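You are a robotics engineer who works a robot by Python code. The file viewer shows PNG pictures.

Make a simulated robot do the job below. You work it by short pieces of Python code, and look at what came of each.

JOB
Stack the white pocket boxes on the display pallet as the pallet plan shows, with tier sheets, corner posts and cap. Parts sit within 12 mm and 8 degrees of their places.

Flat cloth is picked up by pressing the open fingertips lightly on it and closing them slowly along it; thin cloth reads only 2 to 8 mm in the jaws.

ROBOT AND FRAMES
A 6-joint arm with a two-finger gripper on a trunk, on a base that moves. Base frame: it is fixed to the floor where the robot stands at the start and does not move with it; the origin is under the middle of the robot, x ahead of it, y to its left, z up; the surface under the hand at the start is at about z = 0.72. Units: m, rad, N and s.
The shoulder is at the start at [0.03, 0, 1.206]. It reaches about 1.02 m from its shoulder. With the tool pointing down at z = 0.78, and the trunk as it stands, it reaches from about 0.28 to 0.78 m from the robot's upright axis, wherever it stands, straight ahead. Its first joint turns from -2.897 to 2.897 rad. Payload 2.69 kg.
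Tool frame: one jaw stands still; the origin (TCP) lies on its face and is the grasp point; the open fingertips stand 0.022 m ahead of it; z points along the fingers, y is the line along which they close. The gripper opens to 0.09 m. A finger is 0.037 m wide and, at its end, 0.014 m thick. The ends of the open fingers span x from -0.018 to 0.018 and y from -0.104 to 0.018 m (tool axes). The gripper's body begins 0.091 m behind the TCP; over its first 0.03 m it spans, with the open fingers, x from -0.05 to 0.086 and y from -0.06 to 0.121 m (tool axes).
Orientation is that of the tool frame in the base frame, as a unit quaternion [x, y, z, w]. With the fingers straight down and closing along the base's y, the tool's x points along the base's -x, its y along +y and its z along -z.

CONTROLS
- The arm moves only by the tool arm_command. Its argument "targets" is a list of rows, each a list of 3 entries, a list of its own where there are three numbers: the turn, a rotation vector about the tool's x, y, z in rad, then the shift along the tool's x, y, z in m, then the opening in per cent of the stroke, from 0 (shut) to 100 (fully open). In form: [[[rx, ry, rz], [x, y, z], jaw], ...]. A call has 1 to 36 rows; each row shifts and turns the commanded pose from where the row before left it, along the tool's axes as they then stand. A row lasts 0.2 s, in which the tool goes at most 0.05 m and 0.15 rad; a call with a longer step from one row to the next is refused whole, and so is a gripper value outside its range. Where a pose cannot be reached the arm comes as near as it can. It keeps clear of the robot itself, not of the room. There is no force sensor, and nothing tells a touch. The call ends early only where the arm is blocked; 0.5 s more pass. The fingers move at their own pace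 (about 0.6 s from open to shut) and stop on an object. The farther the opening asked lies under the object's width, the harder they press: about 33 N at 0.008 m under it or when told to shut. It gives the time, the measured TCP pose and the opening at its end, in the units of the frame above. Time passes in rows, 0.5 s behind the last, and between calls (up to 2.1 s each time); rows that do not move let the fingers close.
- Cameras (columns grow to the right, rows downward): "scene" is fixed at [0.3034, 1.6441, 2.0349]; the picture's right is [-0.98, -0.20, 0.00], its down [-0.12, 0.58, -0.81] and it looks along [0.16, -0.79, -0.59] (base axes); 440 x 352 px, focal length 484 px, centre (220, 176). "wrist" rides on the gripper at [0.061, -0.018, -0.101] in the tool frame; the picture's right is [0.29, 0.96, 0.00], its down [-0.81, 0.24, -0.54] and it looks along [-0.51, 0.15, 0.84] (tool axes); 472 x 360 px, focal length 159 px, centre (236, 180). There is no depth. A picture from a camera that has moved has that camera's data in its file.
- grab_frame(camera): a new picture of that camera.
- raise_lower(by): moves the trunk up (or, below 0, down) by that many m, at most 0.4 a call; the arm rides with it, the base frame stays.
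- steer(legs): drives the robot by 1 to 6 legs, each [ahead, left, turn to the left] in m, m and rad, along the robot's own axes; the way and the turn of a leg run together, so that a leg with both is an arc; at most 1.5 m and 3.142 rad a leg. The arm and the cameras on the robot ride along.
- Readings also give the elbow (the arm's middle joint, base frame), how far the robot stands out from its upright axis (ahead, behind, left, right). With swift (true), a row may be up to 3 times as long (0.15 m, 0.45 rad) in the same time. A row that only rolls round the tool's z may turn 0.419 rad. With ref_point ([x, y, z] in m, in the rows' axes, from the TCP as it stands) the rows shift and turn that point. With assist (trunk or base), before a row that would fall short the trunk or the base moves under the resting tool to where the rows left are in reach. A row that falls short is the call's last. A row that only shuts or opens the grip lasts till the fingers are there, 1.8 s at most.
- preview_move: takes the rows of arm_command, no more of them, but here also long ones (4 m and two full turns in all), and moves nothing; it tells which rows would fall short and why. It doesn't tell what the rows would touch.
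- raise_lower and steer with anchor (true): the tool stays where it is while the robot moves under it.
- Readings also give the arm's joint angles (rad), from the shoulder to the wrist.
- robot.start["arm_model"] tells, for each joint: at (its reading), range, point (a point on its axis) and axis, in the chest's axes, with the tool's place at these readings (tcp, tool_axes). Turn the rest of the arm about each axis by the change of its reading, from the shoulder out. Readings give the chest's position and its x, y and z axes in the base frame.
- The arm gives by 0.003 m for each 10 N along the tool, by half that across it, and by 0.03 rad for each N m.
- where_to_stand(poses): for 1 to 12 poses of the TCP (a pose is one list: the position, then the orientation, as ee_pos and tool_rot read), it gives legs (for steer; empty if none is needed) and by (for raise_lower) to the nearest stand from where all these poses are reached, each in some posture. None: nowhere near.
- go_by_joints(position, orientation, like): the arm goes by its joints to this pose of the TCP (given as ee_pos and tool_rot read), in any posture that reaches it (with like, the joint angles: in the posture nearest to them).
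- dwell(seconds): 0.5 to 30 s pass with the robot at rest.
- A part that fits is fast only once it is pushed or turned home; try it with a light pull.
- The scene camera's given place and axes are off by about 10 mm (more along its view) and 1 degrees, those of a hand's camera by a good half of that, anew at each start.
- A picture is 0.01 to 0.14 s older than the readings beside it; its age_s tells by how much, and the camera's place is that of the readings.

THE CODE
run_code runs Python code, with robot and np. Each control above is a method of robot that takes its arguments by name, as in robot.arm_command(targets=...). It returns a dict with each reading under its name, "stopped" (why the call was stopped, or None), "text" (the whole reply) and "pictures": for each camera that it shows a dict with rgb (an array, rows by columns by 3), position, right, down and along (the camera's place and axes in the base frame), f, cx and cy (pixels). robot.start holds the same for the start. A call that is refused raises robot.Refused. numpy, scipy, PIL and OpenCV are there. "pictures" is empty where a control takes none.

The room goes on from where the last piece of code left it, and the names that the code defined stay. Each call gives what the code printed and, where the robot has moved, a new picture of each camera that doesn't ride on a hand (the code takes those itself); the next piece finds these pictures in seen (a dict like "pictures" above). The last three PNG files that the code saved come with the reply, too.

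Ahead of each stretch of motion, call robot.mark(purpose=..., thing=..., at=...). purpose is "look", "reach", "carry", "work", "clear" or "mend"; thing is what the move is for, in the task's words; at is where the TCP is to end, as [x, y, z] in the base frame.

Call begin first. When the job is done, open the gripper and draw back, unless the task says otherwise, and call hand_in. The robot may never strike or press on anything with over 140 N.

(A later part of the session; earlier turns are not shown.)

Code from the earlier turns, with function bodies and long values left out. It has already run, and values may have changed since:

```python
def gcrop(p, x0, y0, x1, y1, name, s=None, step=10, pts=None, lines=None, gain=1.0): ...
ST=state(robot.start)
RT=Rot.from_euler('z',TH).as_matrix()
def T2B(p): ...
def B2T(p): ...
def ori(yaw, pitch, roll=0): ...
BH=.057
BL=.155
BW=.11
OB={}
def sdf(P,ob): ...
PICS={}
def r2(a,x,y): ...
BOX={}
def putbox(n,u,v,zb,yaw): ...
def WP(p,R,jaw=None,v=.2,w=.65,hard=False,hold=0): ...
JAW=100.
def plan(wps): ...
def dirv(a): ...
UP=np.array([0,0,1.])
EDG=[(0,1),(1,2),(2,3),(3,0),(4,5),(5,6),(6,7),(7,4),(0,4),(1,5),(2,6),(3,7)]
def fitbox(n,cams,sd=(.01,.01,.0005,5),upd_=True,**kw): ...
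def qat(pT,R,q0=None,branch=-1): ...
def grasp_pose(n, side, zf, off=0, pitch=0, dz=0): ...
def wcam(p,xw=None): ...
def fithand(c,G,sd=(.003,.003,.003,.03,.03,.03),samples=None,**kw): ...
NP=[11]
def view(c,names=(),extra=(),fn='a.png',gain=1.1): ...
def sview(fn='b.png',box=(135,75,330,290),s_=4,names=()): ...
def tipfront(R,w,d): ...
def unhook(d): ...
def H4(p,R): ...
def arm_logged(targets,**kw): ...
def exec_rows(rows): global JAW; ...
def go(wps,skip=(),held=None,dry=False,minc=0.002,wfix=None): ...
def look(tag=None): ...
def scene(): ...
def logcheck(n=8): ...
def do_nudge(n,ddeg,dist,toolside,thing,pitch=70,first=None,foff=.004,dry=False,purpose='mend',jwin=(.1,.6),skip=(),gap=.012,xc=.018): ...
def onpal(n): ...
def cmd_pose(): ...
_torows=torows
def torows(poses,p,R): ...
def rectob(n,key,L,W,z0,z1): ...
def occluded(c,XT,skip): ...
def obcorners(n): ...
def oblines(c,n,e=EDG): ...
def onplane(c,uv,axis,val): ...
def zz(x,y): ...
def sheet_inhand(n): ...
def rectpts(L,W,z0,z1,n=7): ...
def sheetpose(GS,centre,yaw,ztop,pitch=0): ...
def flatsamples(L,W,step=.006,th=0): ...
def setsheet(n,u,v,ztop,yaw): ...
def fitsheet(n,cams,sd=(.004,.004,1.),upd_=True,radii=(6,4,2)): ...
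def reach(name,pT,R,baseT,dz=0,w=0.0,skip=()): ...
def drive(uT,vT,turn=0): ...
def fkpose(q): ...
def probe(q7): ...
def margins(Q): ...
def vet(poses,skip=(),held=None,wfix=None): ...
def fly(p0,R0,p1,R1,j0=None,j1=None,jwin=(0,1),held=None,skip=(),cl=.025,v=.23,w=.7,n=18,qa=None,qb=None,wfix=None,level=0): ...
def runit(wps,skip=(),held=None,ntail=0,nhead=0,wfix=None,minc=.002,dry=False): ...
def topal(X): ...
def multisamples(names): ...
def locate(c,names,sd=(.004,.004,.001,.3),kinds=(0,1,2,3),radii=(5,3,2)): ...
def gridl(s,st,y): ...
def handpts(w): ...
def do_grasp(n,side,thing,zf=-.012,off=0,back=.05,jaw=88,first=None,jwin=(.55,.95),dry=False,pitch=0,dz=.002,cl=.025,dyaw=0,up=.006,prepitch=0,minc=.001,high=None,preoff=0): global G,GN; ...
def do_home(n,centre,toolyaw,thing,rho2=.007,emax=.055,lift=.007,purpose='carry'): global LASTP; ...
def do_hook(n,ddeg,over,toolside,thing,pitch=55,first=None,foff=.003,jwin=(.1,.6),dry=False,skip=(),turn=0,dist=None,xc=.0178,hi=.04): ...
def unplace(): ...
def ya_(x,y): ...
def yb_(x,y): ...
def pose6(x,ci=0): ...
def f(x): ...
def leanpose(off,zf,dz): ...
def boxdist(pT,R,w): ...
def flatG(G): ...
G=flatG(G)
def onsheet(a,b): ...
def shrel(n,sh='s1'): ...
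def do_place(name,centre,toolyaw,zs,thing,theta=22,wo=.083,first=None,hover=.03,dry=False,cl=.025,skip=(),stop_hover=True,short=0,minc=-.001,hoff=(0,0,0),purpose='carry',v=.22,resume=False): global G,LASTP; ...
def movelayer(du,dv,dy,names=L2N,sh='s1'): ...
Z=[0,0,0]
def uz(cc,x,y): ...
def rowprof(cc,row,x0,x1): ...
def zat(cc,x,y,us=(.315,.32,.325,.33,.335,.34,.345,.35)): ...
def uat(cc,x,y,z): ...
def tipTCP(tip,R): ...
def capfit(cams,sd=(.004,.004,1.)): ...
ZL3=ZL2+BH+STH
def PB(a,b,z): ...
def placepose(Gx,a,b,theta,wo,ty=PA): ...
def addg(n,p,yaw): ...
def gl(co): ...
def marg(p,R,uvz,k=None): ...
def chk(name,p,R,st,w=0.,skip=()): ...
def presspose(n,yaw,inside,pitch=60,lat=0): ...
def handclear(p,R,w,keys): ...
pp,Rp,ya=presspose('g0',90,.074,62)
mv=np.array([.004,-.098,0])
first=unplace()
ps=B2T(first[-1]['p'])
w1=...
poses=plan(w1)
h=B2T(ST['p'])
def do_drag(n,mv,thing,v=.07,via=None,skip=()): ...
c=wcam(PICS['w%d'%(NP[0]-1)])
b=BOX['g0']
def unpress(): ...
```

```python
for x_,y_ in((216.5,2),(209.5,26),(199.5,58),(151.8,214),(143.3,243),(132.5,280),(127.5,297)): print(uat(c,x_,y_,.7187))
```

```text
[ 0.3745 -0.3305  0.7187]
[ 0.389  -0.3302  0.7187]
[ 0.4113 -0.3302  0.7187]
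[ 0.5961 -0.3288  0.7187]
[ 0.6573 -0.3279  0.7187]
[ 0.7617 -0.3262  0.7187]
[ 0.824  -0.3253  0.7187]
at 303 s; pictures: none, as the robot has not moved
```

```python
OB['table']=(np.array([.64,.2485,.6987]),np.array([.321,.5765,.02]),.65)
OB['table']=(np.array([.6375,.2490,.6987]),np.array([.324,.5770,.02]),.65)
do_drag('g0',np.array([0,-.0105,0]),'green FR box: draw it out to overhang',v=.04)
b=BOX['g0'];putbox('g0',b[0],b[1],.7188,b[3])
do_grasp('g0',90,'green FR box',zf=-.013,first=unpress(),back=.03,cl=.015,jaw=88,jwin=(.7,1),prepitch=6,dry=True)
pg_,Rg_,_,_=grasp_pose('g0',90,-.013,dz=.002);print(handclear(pg_,Rg_,.058,('table',)))
```

```text
rows 2 dq 0.02 margin 0.20 near [(0.058, 'table', 'fix', 0), (0.073, 'b1', 'side', 0), (0.078, 'b0', 'fix', 0), (0.103, 'self', 'cam', 0)] 
t 303.3 T [ 0.4705 -0.3178  0.7965] yaw 99.8 pitch 61.3 roll -0.2 w 0.09 q [ 0.44  0.55  0.    2.36 -2.26 -0.62  1.94] base [ 0.0973 -0.3598] 0.001 cz 1.0355
moved [ 0.0008 -0.0104 -0.0005]
g0 [  0.4665  -0.2975   0.719  101.6098] change [-0.4  2.1  0.2  0.5] 205 / 207 med 0.1 sd [0.8 0.5 0.6 0.6]
fly viol 0.000; rows 9 dq 0.27 margin 0.20 near [(0.002, 'g0', 'fix', 8), (0.015, 'table', 'mov', 8), (0.073, 'b1', 'fix', 0), (0.079, 'b0', 'fix', 1)] 
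every row is in reach NOT RUN
[0.0046]
at 303 s; pictures: scene, a.png, b.png
```

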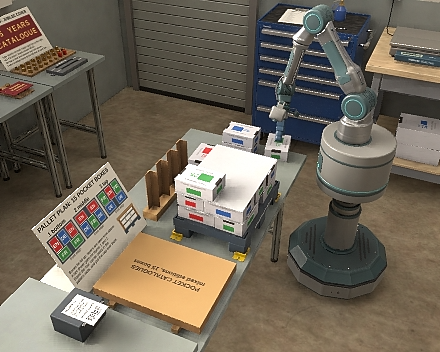

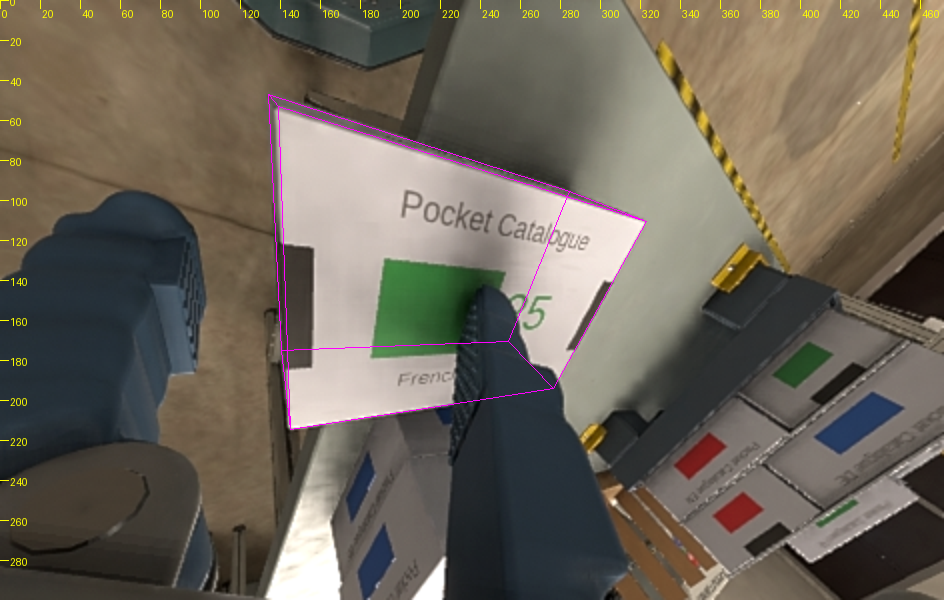

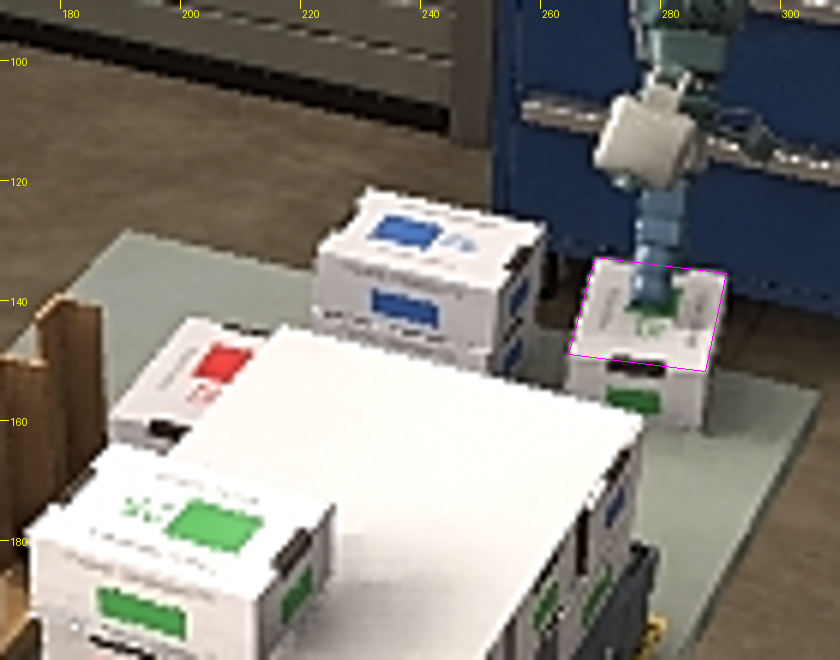

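```python
do_grasp('g0',90,'green FR box',zf=-.013,first=unpress(),back=.03,cl=.015,jaw=88,jwin=(.7,1),prepitch=6)
def sh2(a,b):
    cc,hh,an=OB['s2'];return r2(np.radians(an+90),a,b)+cc[:2]
SY2=OB['s2'][2]+90;DEL=.018
try: do_place('L3br',sh2(.0575,-.125),SY2,ZL3,'green FR box to layer 3, back right',theta=22,wo=.083,hover=.03,short=.007,cl=.033,dry=True)
except AssertionError as e: print(e)
```

```text
fly viol 0.000; rows 9 dq 0.27 margin 0.20 near [(0.002, 'g0', 'fix', 8), (0.015, 'table', 'mov', 8), (0.073, 'b1', 'fix', 0), (0.079, 'b0', 'fix', 1)] 
t 306.7 T [ 0.4812 -0.362   0.7767] yaw 101.5 pitch 0.2 roll -0.0 w 0.0593 q [ 0.78  1.19  0.    1.86 -2.31 -1.63  1.64] base [ 0.0973 -0.3599] 0.001 cz 1.0363
T [ 0.4803 -0.3624  0.7769] aim [ 0.4795 -0.3606  0.7779] w 0.0593
in hand change mm [-1.4  1.1  1.2] deg [-0.3 -0.2 -0.5] 69 / 80 med 0.3 sd [0.9 0.5 1.3 1.9 1.1 0.7]
[-0.0014 -0.0565  0.0678]
set short by 0.0392, tip clear 0.0075
fly viol 0.003; rows 28 dq 0.21 margin 0.07 near [(0.016, 'table', 'mov', 0), (0.03, 's2', 'HELD', 27), (0.031, 'b1', 'HELD', 2), (0.033, 'L2br', 'HELD', 27)] 
rows 32 dq 0.21 margin 0.07 near [(0.0, 's2', 'HELD', 31), (0.003, 'L2br', 'HELD', 31), (0.016, 'table', 'mov', 0), (0.025, 's2', 'mov', 31)] 
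every row is in reach NOT RUN
at 307 s; pictures: scene, a.png
```

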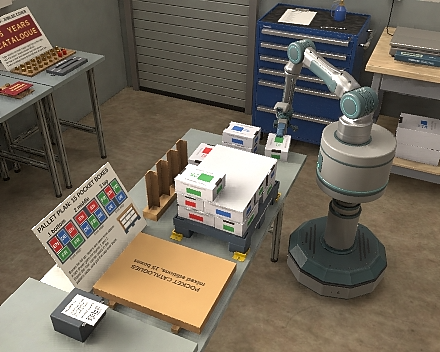

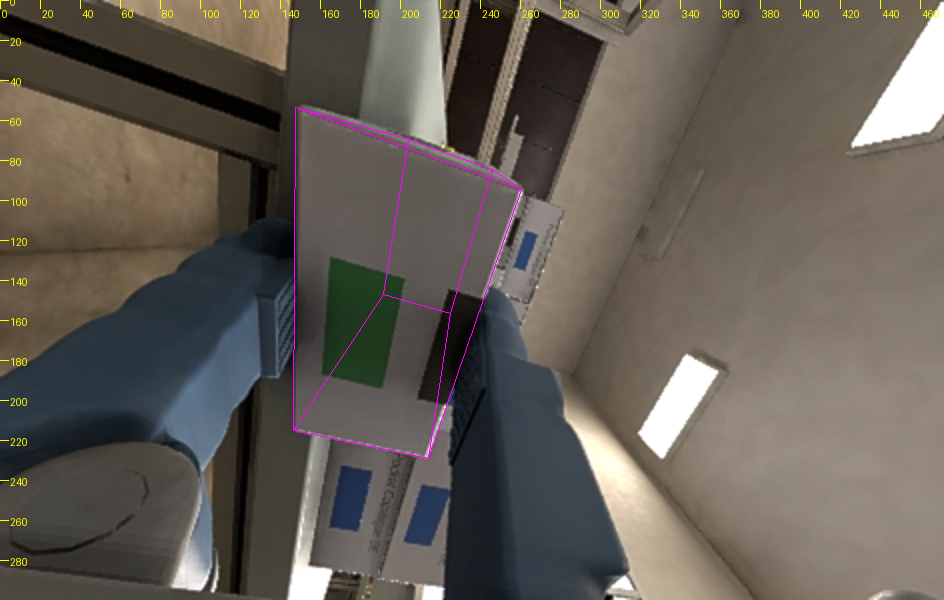

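```python
do_place('L3br',sh2(.0575,-.125),SY2,ZL3,'green FR box to layer 3, back right',theta=22,wo=.083,hover=.03,short=.007,cl=.033)
c=look();s=scene();fitsheet('s2',[s],upd_=False,radii=(5,3,2));fitsheet('s2',[c,s],radii=(5,3,2));fitbox('L3bl',[c,s],sd=(.003,.003,.0003,2),radii=(5,3,2))
print(onpal('L3br'),shrel('L3br','s2'),shrel('L3bl','s2'))
```

```text
set short by 0.0392, tip clear 0.0075
fly viol 0.003; rows 28 dq 0.21 margin 0.07 near [(0.016, 'table', 'mov', 0), (0.03, 's2', 'HELD', 27), (0.031, 'b1', 'HELD', 2), (0.033, 'L2br', 'HELD', 27)] 
rows 32 dq 0.21 margin 0.07 near [(0.0, 's2', 'HELD', 31), (0.003, 'L2br', 'HELD', 31), (0.016, 'table', 'mov', 0), (0.025, 's2', 'mov', 31)] 
t 313.0 T [0.4815 0.1224 1.0621] yaw 0.5 pitch 23.1 roll 0.7 w 0.0593 q [-1.06  0.41  0.    1.94  1.68 -1.09  0.71] base [ 0.0973 -0.3599] 0.001 cz 1.0353
in hand change mm [ 0.7  0.2 -1.1] deg [0.  1.6 0.7] 77 / 80 med 0.27 sd [1.  0.4 1.5 1.4 1.2 0.8]
set short by 0.0401, tip clear 0.0069
rows 2 dq 0.05 margin 0.63 near [(0.0, 's2', 'HELD', 1), (0.003, 'L2br', 'HELD', 1), (0.025, 's2', 'mov', 1), (0.028, 'L2fr', 'mov', 1)] 
t 314.8 T [0.4815 0.1244 1.0336] yaw -1.3 pitch 22.0 roll -0.7 w 0.0832 q [-1.06  0.48  0.    1.93  1.66 -1.13  0.77] base [ 0.0973 -0.3598] 0.001 cz 1.0352
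set err [-0.3  0.4  0.9]
L3br off target mm [-23.6  -0.3] yaw -0.7 tilt 0.0 dz 0.0001 104 124 0.14 | past tip 0.0013
s2 on pallet [0.004  0.0029] yaw -90.81 table [0.4967 0.2494] 133 137 0.05 [2.1 3.1 1. ]
s2 on pallet [0.0041 0.0029] yaw -90.75 table [0.4968 0.2495] 146 150 0.06 [1.4 3.  1. ]
L3bl [ 0.5566  0.3743  0.9259 -0.5388] change [-0.7  1.  -0.   0.1] 279 / 281 med 0.09 sd [1.4 2.1 0.9 1.7]
[ 0.0386 -0.1237 -1.0171] [ 0.0361 -0.1262 -0.264 ] [ 0.0591  0.1252 -0.2495]
at 315 s; pictures: scene, a.png, b.png
```

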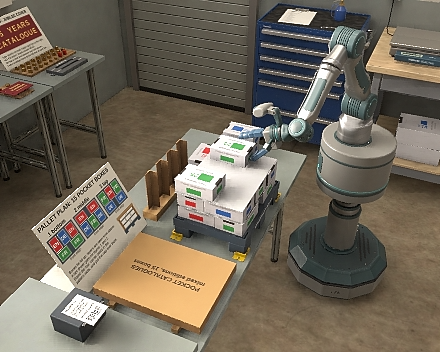

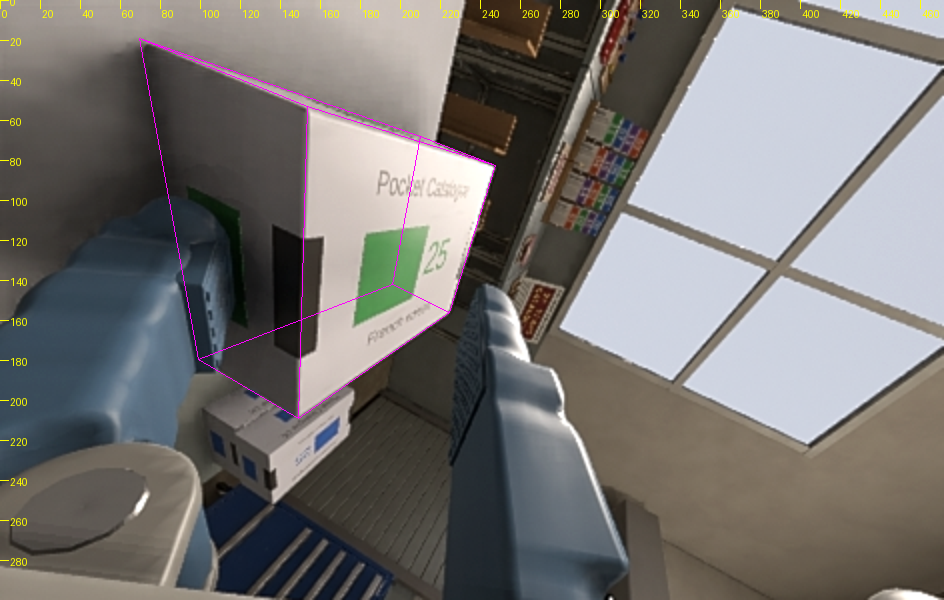

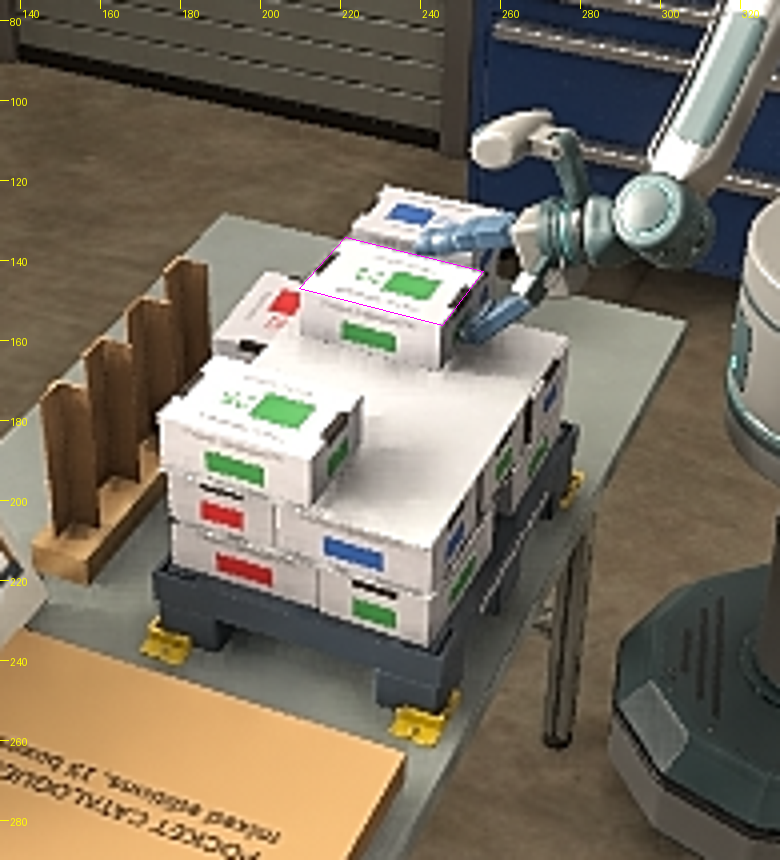

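```python
SY2=OB['s2'][2]+90
do_home('L3br',sh2(.0570,-.126),SY2,'green FR box of layer 3, back right: push it home')
c=look();s=scene();fitsheet('s2',[c,s],radii=(5,3,2));fitbox('L3bl',[c,s],sd=(.003,.003,.0003,2),radii=(5,3,2));fitbox('L3br',[c,s],sd=(.003,.003,.0003,2),radii=(5,3,2))
print(shrel('L3br','s2'),shrel('L3bl','s2'))
gcrop(s,160,115,290,245,'b.png',7,step=20,lines=oblines(s,'s2',EDG[4:8]),gain=.9)
```

```text
push 0.0209 at offset 0.000, advance 0.0212
rows 6 dq 0.01 margin 0.62 near [(0.011, 's2', 'mov', 0), (0.015, 'L2fr', 'mov', 0), (0.049, 'L2br', 'mov', 5), (0.051, 'L2fm', 'mov', 0)] 
t 316.2 T [0.5013 0.1245 1.0403] yaw -0.5 pitch 22.1 roll -0.2 w 0.0839 q [-1.02  0.47  0.    1.92  1.63 -1.09  0.75] base [ 0.0973 -0.3598] 0.001 cz 1.0351
err mm [-0.7  1.3  0.1]
L3br [ 0.5521  0.1238  0.925  -0.4856] change [-1.1  0.8 -0.1  0.1] 106 / 119 med 0.18 sd [0.8 1.2 0.8 0.6]
on pallet [ 0.0584 -0.1232 -0.9494]
s2 on pallet [0.0042 0.002 ] yaw -90.91 table [0.4969 0.2486] 138 141 0.06 [1.3 3.3 1. ]
L3bl [ 0.5565  0.3743  0.9259 -0.5619] change [-0.1 -0.1  0.  -0. ] 276 / 277 med 0.09 sd [1.4 2.1 0.9 1.6]
L3br [ 0.5522  0.1239  0.925  -0.4073] change [ 0.1  0.1 -0.1  0.1] 384 / 398 med 0.09 sd [0.7 1.1 0.7 0.6]
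[ 0.0562 -0.1243  0.0375] [ 0.0586  0.1262 -0.117 ]
at 316 s; pictures: scene, a.png, b.png
```

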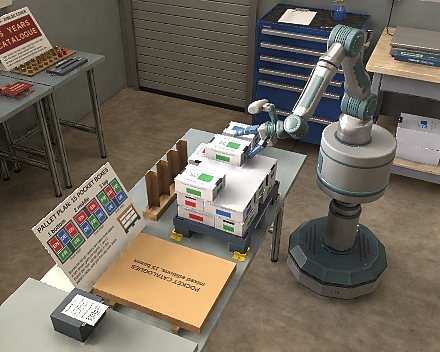

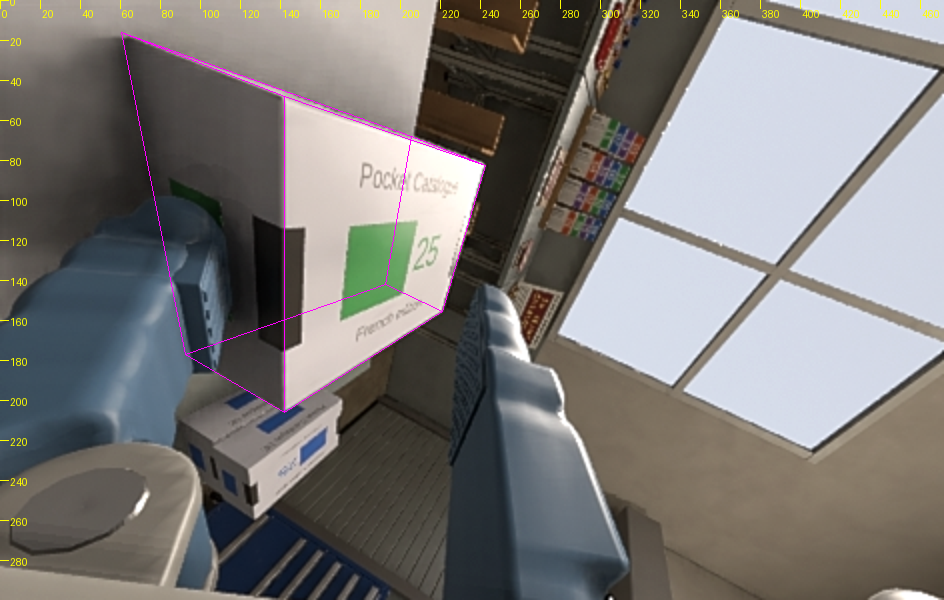

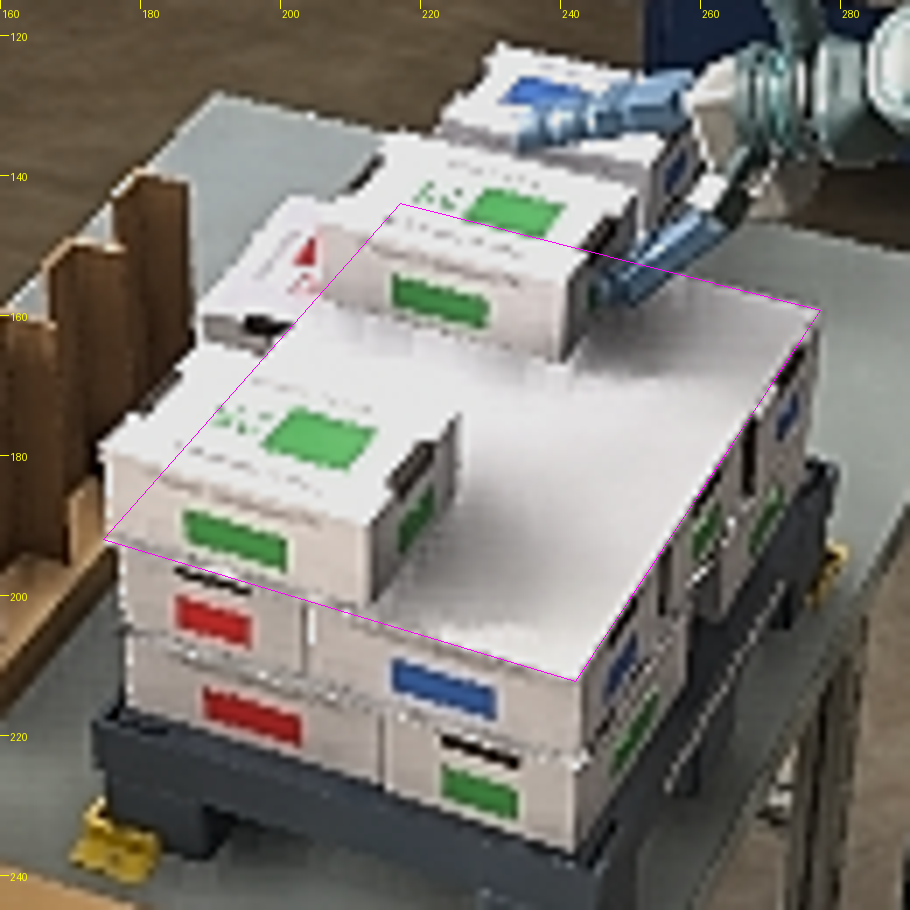

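```python
putbox('r0',.7470,-.0593,.7190,92.6)
pp,Rp,ya=presspose('r0',90,.074,62);print(pp,handclear(pp,Rp,.09,('r0','table','b1','b0')))
via=[np.array([.037,-.012,0]),np.array([.039,-.05,0])];mv=np.array([.039,-.238,0])
first=unplace();ps=B2T(first[-1]['p'])
w1=first+fly(ps,first[-1]['R'],pp+UP*.05-dirv(ya)*.004+[.006,0,0],Rp,JAW,100,(.5,.9),cl=.03)+[WP(pp+UP*.008,Rp,100,v=.1),WP(pp-UP*.003,Rp,100,v=.035,hard=True)]
poses=plan(w1);vet(poses[:-2]);vet(plan(w1+[WP(pp-UP*.003+m,Rp,100,v=.07) for m in via+[mv]]),skip=('r0',))
print(robot.preview_move(targets=torows(poses,ST['p'],ST['R'])[:36])['text'])
for p,R_,j in poses[-9:]: print(np.round(B2T(p),3),handclear(B2T(p),R_,j*.0009,('r0','b1','b0')))
```

```text
[ 0.7476 -0.0731  0.7955] [0.0144, 0.0199, 0.0241, 0.0198]
fly viol 0.000; rows 19 dq 0.42 margin 0.08 near [(0.008, 'L3br', 'mov', 0), (0.01, 'r0', 'fix', 18), (0.02, 'b0', 'mov', 18), (0.022, 's2', 'mov', 0)] 
rows 41 dq 0.42 margin 0.08 near [(0.008, 'L3br', 'mov', 0), (0.017, 'table', 'mov', 20), (0.02, 'b0', 'mov', 18), (0.022, 'b1', 'cam', 25)] 
every row is in reach
[ 0.71  -0.029  0.947] [0.0822, 0.0886, 0.1196]
[ 0.722 -0.039  0.92 ] [0.0613, 0.0666, 0.0928]
[ 0.734 -0.051  0.892] [0.0419, 0.0465, 0.0653]
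[ 0.746 -0.065  0.865] [0.0304, 0.0283, 0.0392]
[ 0.752 -0.075  0.841] [0.0266, 0.0259, 0.0256]
[ 0.75  -0.075  0.821] [0.018, 0.0247, 0.0217]
[ 0.748 -0.073  0.805] [0.0148, 0.0239, 0.0201]
[ 0.748 -0.073  0.796] [0.0144, 0.0241, 0.0198]
[ 0.748 -0.073  0.793] [0.0144, 0.0241, 0.0198]
at 316 s; pictures: scene
```

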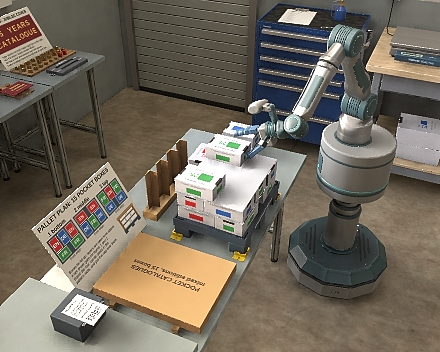

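```python
robot.mark(purpose='reach',thing='red EN box: pad on its lid',at=T2B(pp).tolist())
exec_rows(torows(poses,ST['p'],ST['R']))
c=look();h=B2T(ST['p']);print('short of aim',np.round((h-(pp-UP*.003))*1000,1));fitbox('r0',[c],sd=(.003,.003,.0003,2),radii=(5,3,2))
for n_ in('b0','b1'): fitbox(n_,[c],sd=(.003,.003,.0003,2),radii=(5,3,2),upd_=False)
view(c,['r0','b0','b1'],oblines(c,'table',EDG[4:8]))
```

```text
t 320.7 T [ 0.7499 -0.0738  0.795 ] yaw 92.3 pitch 61.8 roll -0.3 w 0.0896 q [-0.03  0.94  0.    1.41 -2.45 -0.8   2.86] base [ 0.0973 -0.3599] 0.001 cz 1.0361
short of aim [ 1.1 -1.3  3.1]
r0 [ 0.7469 -0.0591  0.7189 92.7115] change [-0.1  0.2 -0.1  0.1] 53 / 54 med 0.16 sd [0.7 0.3 0.5 0.5]
b0 [ 0.6407 -0.239   0.7187 -0.115 ] change [ 0.7  0.4 -0.  -0.1] 8 / 8 med 0.11 sd [4.7 8.2 0.9 6. ]
b1 [ 0.6382 -0.2433  0.7758  0.4593] change [0. 0. 0. 0.] 0 / 0 med 9 sd [9.  9.  0.9 6. ]
at 321 s; pictures: scene, a.png
```

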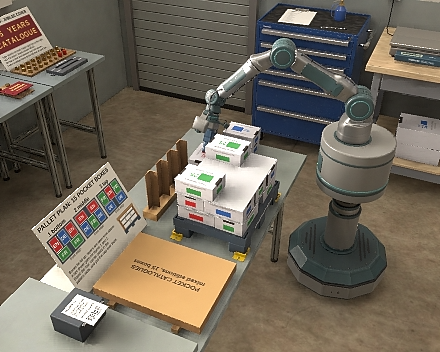

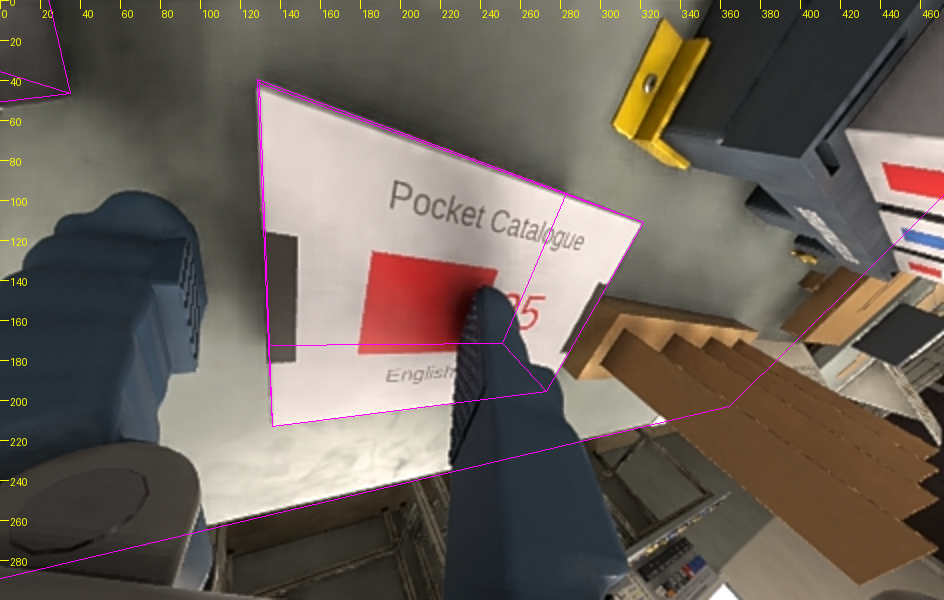

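```python
do_drag('r0',np.array([.039,-.022,0]),'red EN box: draw it clear of the blue stack',via=[np.array([.030,-.008,0])],v=.06)
b=BOX['r0'];umin=obcorners('r0')[:,0].min();print('front face min u',umin,b)
assert umin>.7235 and abs(b[3]-92)<4
need=-.3262-.046-(b[1]-BL/2)
do_drag('r0',np.array([.001,need-.002,0]),'red EN box: draw it out to overhang',v=.09)
b=BOX['r0'];print('overhang',-.3262-(b[1]-BL/2))
c=wcam(PICS['w%d'%(NP[0]-1)]);view(c,['r0','b0','b1'],oblines(c,'table',EDG[4:8]))
```

```text
rows 5 dq 0.05 margin 0.10 near [(0.02, 'table', 'mov', 0), (0.025, 'b0', 'mov', 0), (0.027, 'b1', 'cam', 4), (0.115, 'posts', 'top', 0)] 
t 322.1 T [ 0.7873 -0.0943  0.7965] yaw 92.6 pitch 61.5 roll -0.0 w 0.0896 q [ 0.02  1.01  0.    1.25 -2.49 -0.9   2.89] base [ 0.0973 -0.3598] 0.001 cz 1.036
moved [ 0.0379 -0.0199  0.0011]
r0 [ 0.7815 -0.0764  0.72   93.0252] change [-3.3  2.6  1.   0.3] 162 / 163 med 0.12 sd [0.9 0.4 0.6 0.6]
front face min u 0.7224919796733521 [ 0.7815 -0.0764  0.72   93.0252]
Traceback (most recent call last):
  File "code159", line 3, in <module>
    assert umin>.7235 and abs(b[3]-92)<4
           ^^^^^^^^^^^^^^^^^^^^^^^^^^^^^
AssertionError
at 322 s; pictures: scene, a.png, b.png
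```

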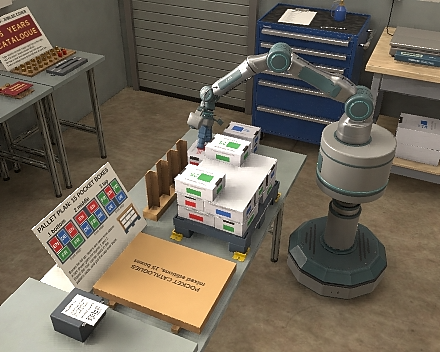

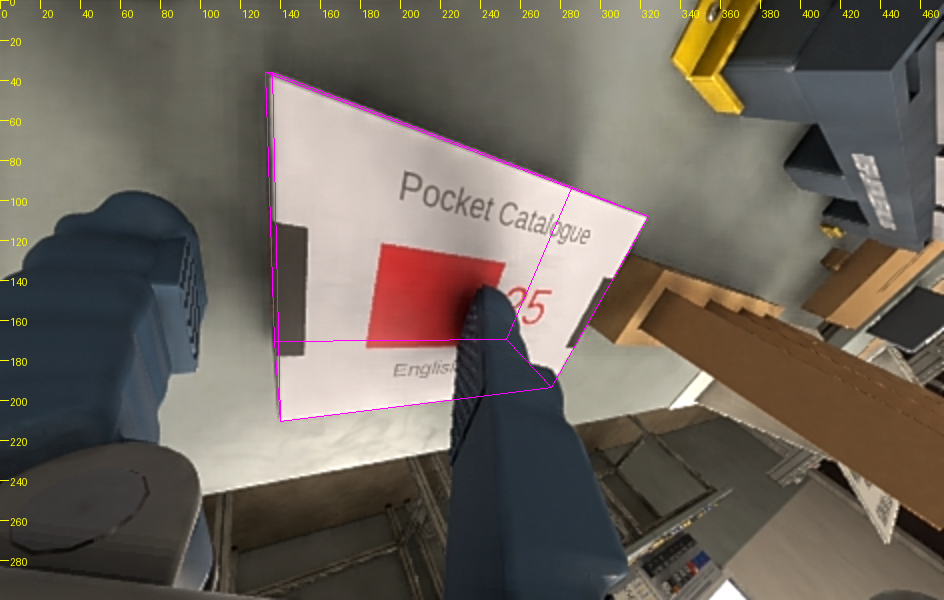

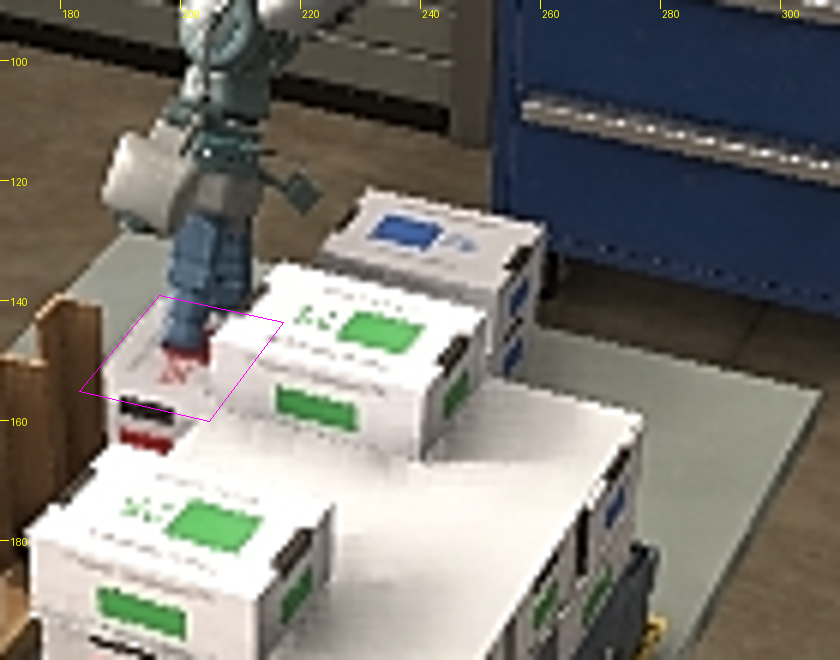

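```python
b=BOX['r0'];need=-.3258-.046-(b[1]-BL/2);print(need)
do_drag('r0',np.array([.008,need-.003,0]),'red EN box: draw it out to overhang',v=.085,via=[np.array([.005,-.04,0])])
b=BOX['r0'];print('overhang',-.3258-(b[1]-BL/2))
c=wcam(PICS['w%d'%(NP[0]-1)]);view(c,['r0','b0','b1'],oblines(c,'table',EDG[4:8]))
```

```text
-0.21790397045574467
rows 15 dq 0.02 margin 0.11 near [(0.02, 'table', 'mov', 0), (0.026, 'b1', 'cam', 0), (0.056, 'b0', 'mov', 0), (0.144, 'posts', 'top', 0)] 
t 325.5 T [ 0.7957 -0.316   0.7954] yaw 92.5 pitch 61.6 roll 0.1 w 0.0896 q [ 0.35  1.    0.    1.27 -2.56 -1.03  2.64] base [ 0.0973 -0.3598] 0.001 cz 1.0358
moved [ 0.0088 -0.2223 -0.0007]
r0 [ 0.7831 -0.2872  0.7276 97.6976] change [-7.2 11.5  7.7  4.7] 94 / 98 med 0.19 sd [1.8 1.1 1.  1.6]
overhang 0.03891839692262827
at 326 s; pictures: scene, b.png, a.png
```

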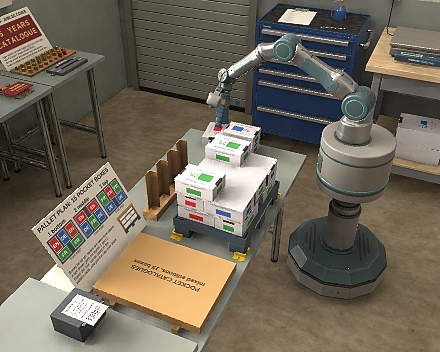

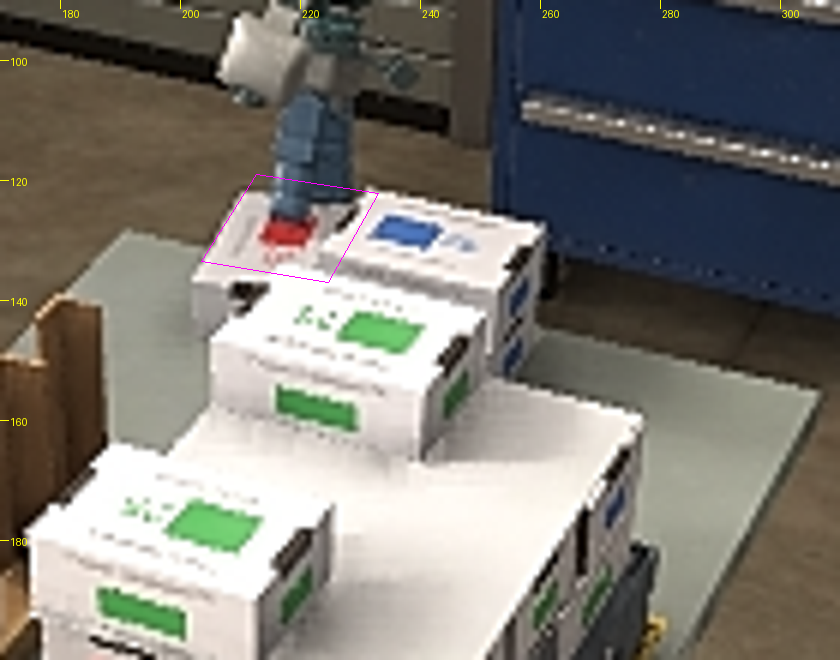

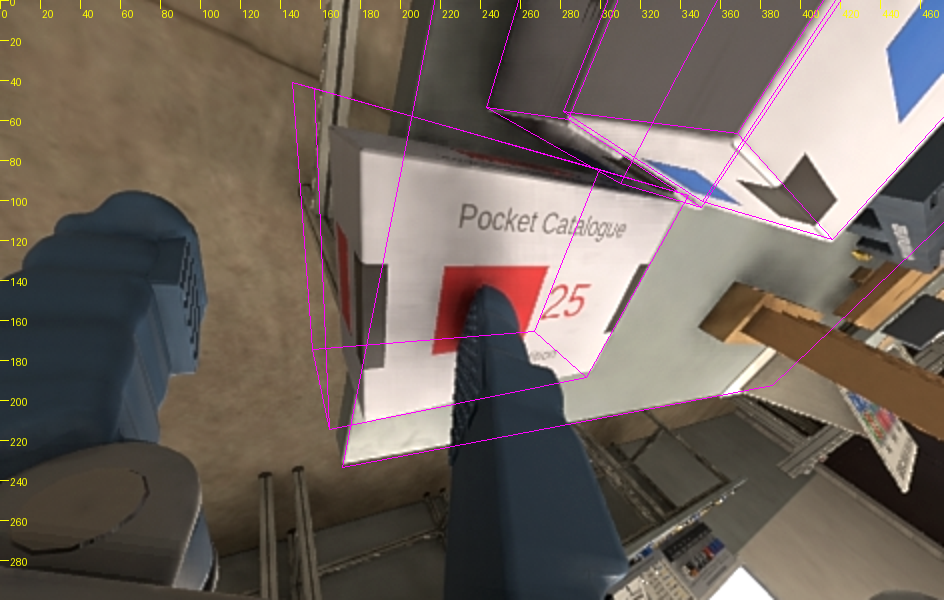

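```python
s=scene()
pts_=[uat(c,x_,y_,.7757) for x_,y_ in((181,75),(343,99),(293,188),(181,209))];print(pts_)
cen=np.mean(pts_,0);e_=(pts_[1]+pts_[2]-pts_[0]-pts_[3]);putbox('r0',cen[0],cen[1],.7189,np.degrees(np.arctan2(e_[1],e_[0])))
fitbox('r0',[c,s],sd=(.004,.004,.0003,3),radii=(7,4,2))
for n_ in('b0','b1'): fitbox(n_,[c,s],sd=(.003,.003,.0003,2),radii=(5,3,2))
view(c,['r0','b0','b1'],oblines(c,'table',EDG[4:8]))
b=BOX['r0'];print('overhang',-.3258-(b[1]-dirv(b[3])[1]*BL/2));print(obcorners('r0')[:4]);print(B2T(ST['p']+ST['R'][:,2]*.022))
```

```text
[array([ 0.7476, -0.3579,  0.7757]), array([ 0.7177, -0.2031,  0.7757]), array([ 0.8336, -0.1878,  0.7757]), array([ 0.8528, -0.3407,  0.7757])]
r0 [  0.7873  -0.2725   0.7196 100.1548] change [-0.6 -0.1  0.7  1.1] 228 / 233 med 0.11 sd [0.6 0.3 0.5 0.4]
b0 [ 0.6411 -0.2414  0.7187  0.6696] change [ 1.2 -2.  -0.1  0.7] 112 / 116 med 0.13 sd [1.1 4.2 0.9 1.4]
b1 [ 0.6395 -0.2438  0.7769  0.8579] change [ 1.3 -0.5  1.   0.4] 320 / 323 med 0.16 sd [0.3 1.7 0.7 0.5]
overhang 0.023006524936702077
[[ 0.7195 -0.2059  0.7196]
 [ 0.8278 -0.1865  0.7196]
 [ 0.8551 -0.3391  0.7196]
 [ 0.7468 -0.3585  0.7196]]
[ 0.795  -0.3062  0.7767]
at 326 s; pictures: a.png
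```

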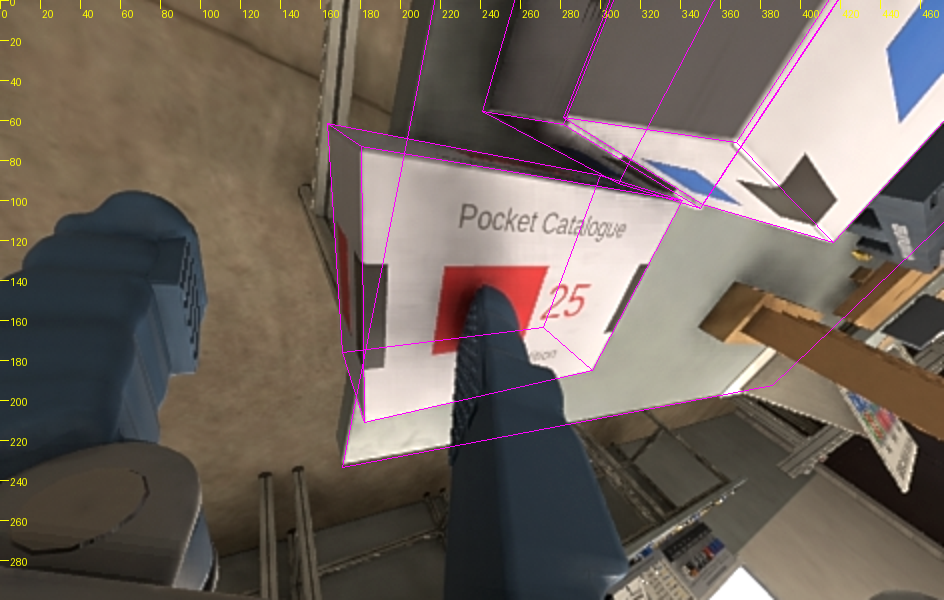

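```python
b=BOX['r0'];putbox('r0',b[0],b[1],.719,b[3]);b=BOX['r0'];b1_=BOX['b1'];putbox('b1',b1_[0],b1_[1],.7758,b1_[3])
Rp=ori(97,62);tip=np.r_[b[:2],.7762]-dirv(b[3])*(BL/2-.073)+dirv(b[3]-90)*.014;pp=tipTCP(tip,Rp);print(pp,handclear(pp,Rp,.09,('r0','table','b1','b0')))
h=B2T(ST['p']);R2=ori(85,62);p2=tipTCP(tip+[.001,-.0275,0],R2)
robot.mark(purpose='mend',thing='red EN box: reset the pad and draw it out the rest',at=T2B(p2).tolist())
wps=[WP(h+UP*.010,ST['R'],100,v=.06),WP(pp+UP*.010,Rp,100,v=.1),WP(pp-UP*.004,Rp,100,v=.035,hard=True,hold=1),WP(p2-UP*.004,R2,100,v=.04,w=.3)]
poses=plan(wps);ok,cc=vet(poses,skip=('r0',));tx=robot.preview_move(targets=torows(poses,ST['p'],ST['R']))['text'];print(tx)
for p,R_,j in poses[:6]: print(np.round(B2T(p),3),handclear(B2T(p),R_,.09,('r0',)),round(B2T(p+R_[:,2]*.022)[2],4))
assert ok and tx.startswith('every')
p0c,R0c=cmd_pose();print('cmd-meas',np.round(B2T(p0c-ST['p'])*1000,1))
exec_rows(_torows(poses,p0c,R0c))
c=look();s=scene();best=None
for dy in(0,-5,-10):
    putbox('r0',b[0]+.001,b[1]-.023,.719,b[3]+dy);x_,info=fitbox('r0',[c,s],sd=(.004,.004,.0003,3),radii=(9,6,3,2),upd_=False)
    if best is None or info['inl']>best[1]: best=(x_,info['inl'])
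putbox('r0',*best[0]);view(c,['r0','b0','b1'],oblines(c,'table',EDG[4:8]));b=BOX['r0'];print('overhang',-.3258-(b[1]-dirv(b[3])[1]*BL/2))
```

```text
[ 0.8031 -0.2847  0.7956] [0.0143, 0.0496, 0.0585, 0.1026]
rows 12 dq 0.03 margin 0.27 near [(0.047, 'table', 'mov', 5), (0.056, 'b1', 'cam', 5), (0.06, 'b0', 'fix', 0), (0.309, 'self', 'elbow', 5)] 
every row is in reach
[ 0.796 -0.316  0.801] [0.0416] 0.7817
[ 0.798 -0.307  0.806] [0.0336] 0.7865
[ 0.802 -0.291  0.805] [0.0202] 0.7856
[ 0.803 -0.285  0.801] [0.0143] 0.7816
[ 0.803 -0.285  0.795] [0.0143] 0.7753
[ 0.803 -0.285  0.792] [0.0143] 0.7722
cmd-meas [-0.8  0.4 -0.2]
t 328.2 T [ 0.8038 -0.3114  0.7966] yaw 85.2 pitch 61.3 roll -0.0 w 0.0896 q [ 0.34  0.99  0.    1.3  -2.52 -0.96  2.72] base [ 0.0973 -0.3598] 0.001 cz 1.0357
r0 [ 0.7893 -0.2931  0.7198 95.7238] change [ 1.   2.5  0.8 -4.4] 172 / 175 med 0.13 sd [0.7 0.4 0.5 0.5]
r0 [ 0.7893 -0.2931  0.7198 95.7169] change [1.  2.5 0.8 0.6] 172 / 175 med 0.13 sd [0.8 0.4 0.5 0.5]
r0 [ 0.7893 -0.2931  0.7198 95.7141] change [1.  2.5 0.8 5.6] 172 / 175 med 0.13 sd [0.8 0.4 0.5 0.5]
overhang 0.04437136002540959
at 328 s; pictures: scene, a.png
```

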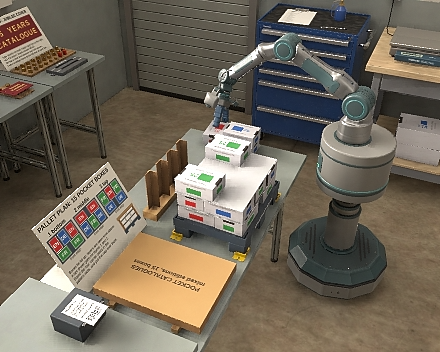

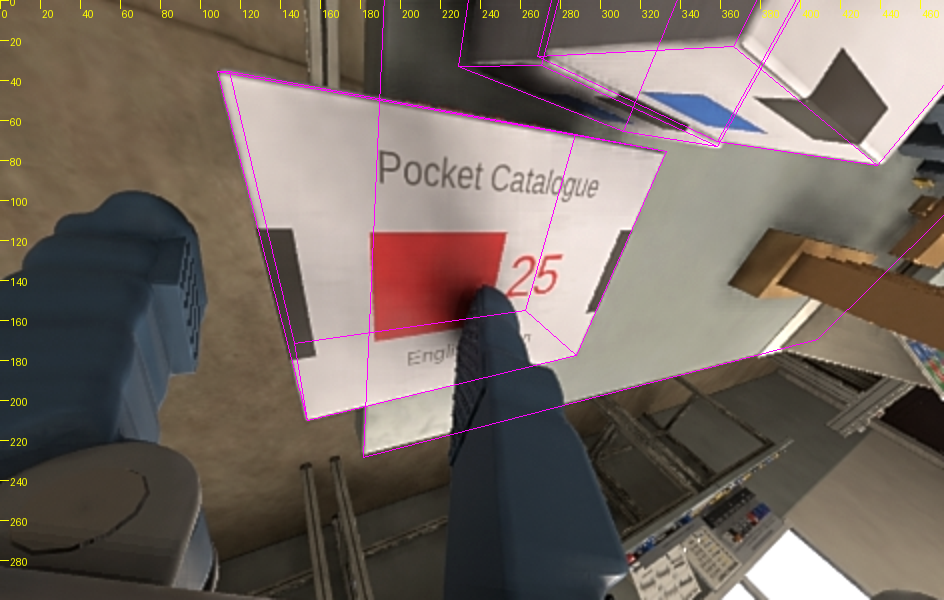

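```python
b=BOX['r0'];putbox('r0',b[0],b[1],.7192,b[3])
for dy in(0,-3,-5):
    try:
        do_grasp('r0',90,'red EN box',zf=-.013,first=unpress(),back=.025,cl=.015,jaw=88,jwin=(.7,1),prepitch=7,dyaw=dy,dry=True)
        pg_,Rg_,y_,_=grasp_pose('r0',90,-.013,dz=.002);print(np.round(qat(pg_,ori(y_+dy,0)),2),handclear(pg_,ori(y_+dy,0),.058,('table',)))
    except AssertionError as e: print(dy,e)
```

```text
fly viol 0.000; rows 9 dq 0.23 margin 0.08 near [(0.002, 'r0', 'fix', 8), (0.017, 'table', 'mov', 8), (0.07, 'b1', 'fix', 8), (0.071, 'b0', 'fix', 8)] 
every row is in reach NOT RUN
[ 0.57  1.68  0.    0.48 -1.82 -1.92  2.51] [0.0062]
fly viol 0.000; rows 9 dq 0.22 margin 0.14 near [(0.002, 'r0', 'fix', 8), (0.018, 'table', 'mov', 8), (0.071, 'b0', 'fix', 8), (0.071, 'b1', 'fix', 8)] 
every row is in reach NOT RUN
[ 0.57  1.61  0.    0.64 -1.82 -1.87  2.43] [0.0071]
fly viol 0.000; rows 9 dq 0.21 margin 0.17 near [(0.002, 'r0', 'fix', 8), (0.018, 'table', 'mov', 8), (0.071, 'b0', 'fix', 8), (0.071, 'b1', 'fix', 8)] 
every row is in reach NOT RUN
[ 0.58  1.57  0.    0.72 -1.81 -1.83  2.39] [0.0077]
at 328 s; pictures: scene
```

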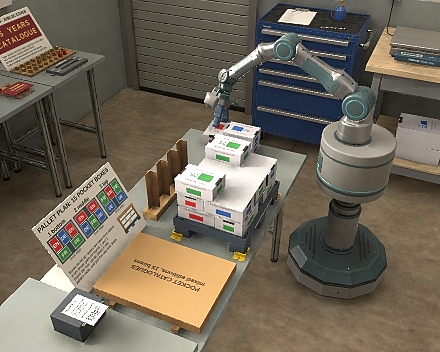

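```python
do_grasp('r0',90,'red EN box',zf=-.013,first=unpress(),back=.025,cl=.015,jaw=88,jwin=(.7,1),prepitch=7,dyaw=-2)
SY2=OB['s2'][2]+90;DEL=.018
h=B2T(ST['p']);FR=[WP(h+[.002,0,.03],ST['R'],0,v=.11),WP(h+[.002,.004,.11],ST['R'],0,v=.2)]
try: do_place('L3bm',sh2(.0575,.001),SY2,ZL3,'red EN box to layer 3, back middle',theta=22,wo=.083,hover=.07,short=.007,cl=.03,first=FR,dry=True)
except AssertionError as e: print(e)
```

```text
fly viol 0.000; rows 9 dq 0.23 margin 0.12 near [(0.002, 'r0', 'fix', 8), (0.017, 'table', 'mov', 8), (0.071, 'b0', 'fix', 8), (0.071, 'b1', 'fix', 8)] 
t 331.4 T [ 0.7954 -0.3625  0.7762] yaw 93.6 pitch -0.1 roll 0.0 w 0.0563 q [ 0.58  1.62  0.    0.61 -1.83 -1.89  2.44] base [ 0.0973 -0.3599] 0.001 cz 1.0361
T [ 0.7951 -0.3632  0.7772] aim [ 0.7957 -0.3572  0.7783] w 0.0563
in hand change mm [1.3 1.  6.9] deg [-0.1 -0.3  0.6] 79 / 81 med 0.23 sd [0.8 0.3 1.2 1.4 1.2 0.6]
[ 0.0027 -0.057   0.0772]
set short by 0.0307, tip clear 0.0110
fly viol 0.001; rows 27 dq 0.18 margin 0.12 near [(0.011, 'b1', 'HELD', 0), (0.02, 'L3bl', 'HELD', 26), (0.02, 'L3br', 'HELD', 26), (0.02, 'b0', 'HELD', 0)] 
rows 32 dq 0.18 margin 0.12 near [(0.0, 's2', 'HELD', 31), (0.003, 'L2br', 'HELD', 31), (0.004, 'L2bl', 'HELD', 31), (0.011, 'b1', 'HELD', 0)] 
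every row is in reach NOT RUN
at 331 s; pictures: scene, a.png
```

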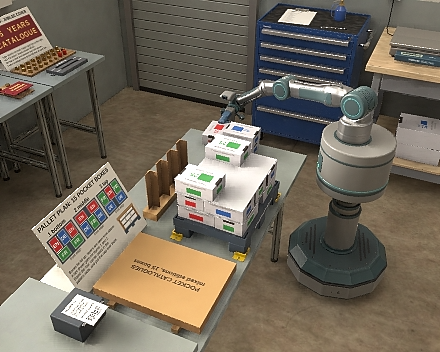

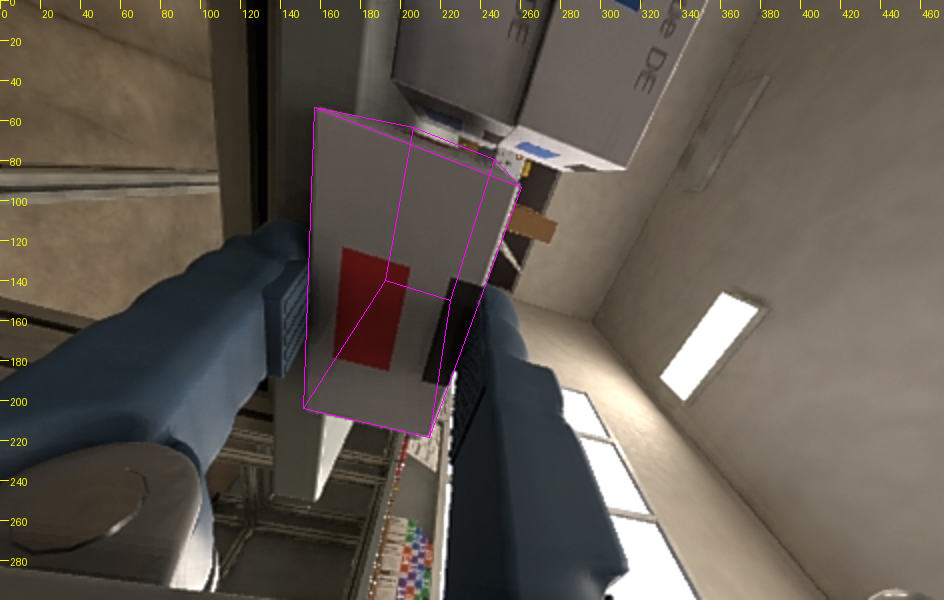

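```python
robot.mark(purpose='mend',thing='red EN box: grip it deeper',at=ST['p'].tolist())
p0c,R0c=cmd_pose();print('cmd-meas',np.round(B2T(p0c-ST['p'])*1000,1))
exec_rows([[Z,[0,0,-.009],0],[Z,[0,0,-.009],0]])
c=look();G,_=fithand(c,G,sd=(.003,.003,.003,.01,.03,.01),radii=(6,4,2));print(G[1],B2T(ST['p']))
cen=B2T(ST['p']+ST['R']@G[1]);Rb=RT.T@ST['R']@G[0];yb=np.degrees(np.arctan2(Rb[1,0],Rb[0,0]));putbox('r0',cen[0],cen[1],.7192,yb if yb>0 else yb+180);b=BOX['r0'];print(b,cen,'overhang',-.3258-(b[1]-dirv(b[3])[1]*BL/2))
view(c,['r0'],oblines(c,'table',EDG[4:8]))
```

```text
cmd-meas [-0.8  5.  -2.6]
t 332.2 T [ 0.7963 -0.3775  0.7758] yaw 93.6 pitch -0.7 roll -0.0 w 0.0563 q [ 0.6   1.67  0.    0.51 -1.82 -1.92  2.49] base [ 0.0973 -0.3597] 0.001 cz 1.035
in hand change mm [-0.  -0.   0.1] deg [ 0.  -0.2  0. ] 77 / 79 med 0.21 sd [0.8 0.3 1.2 1.4 1.2 0.5]
[ 0.0025 -0.057   0.0773] [ 0.796  -0.3779  0.7761]
[ 0.7885 -0.3002  0.7192 95.3797] [ 0.7885 -0.3002  0.72  ] overhang 0.05153720215857455
at 332 s; pictures: scene, a.png
```

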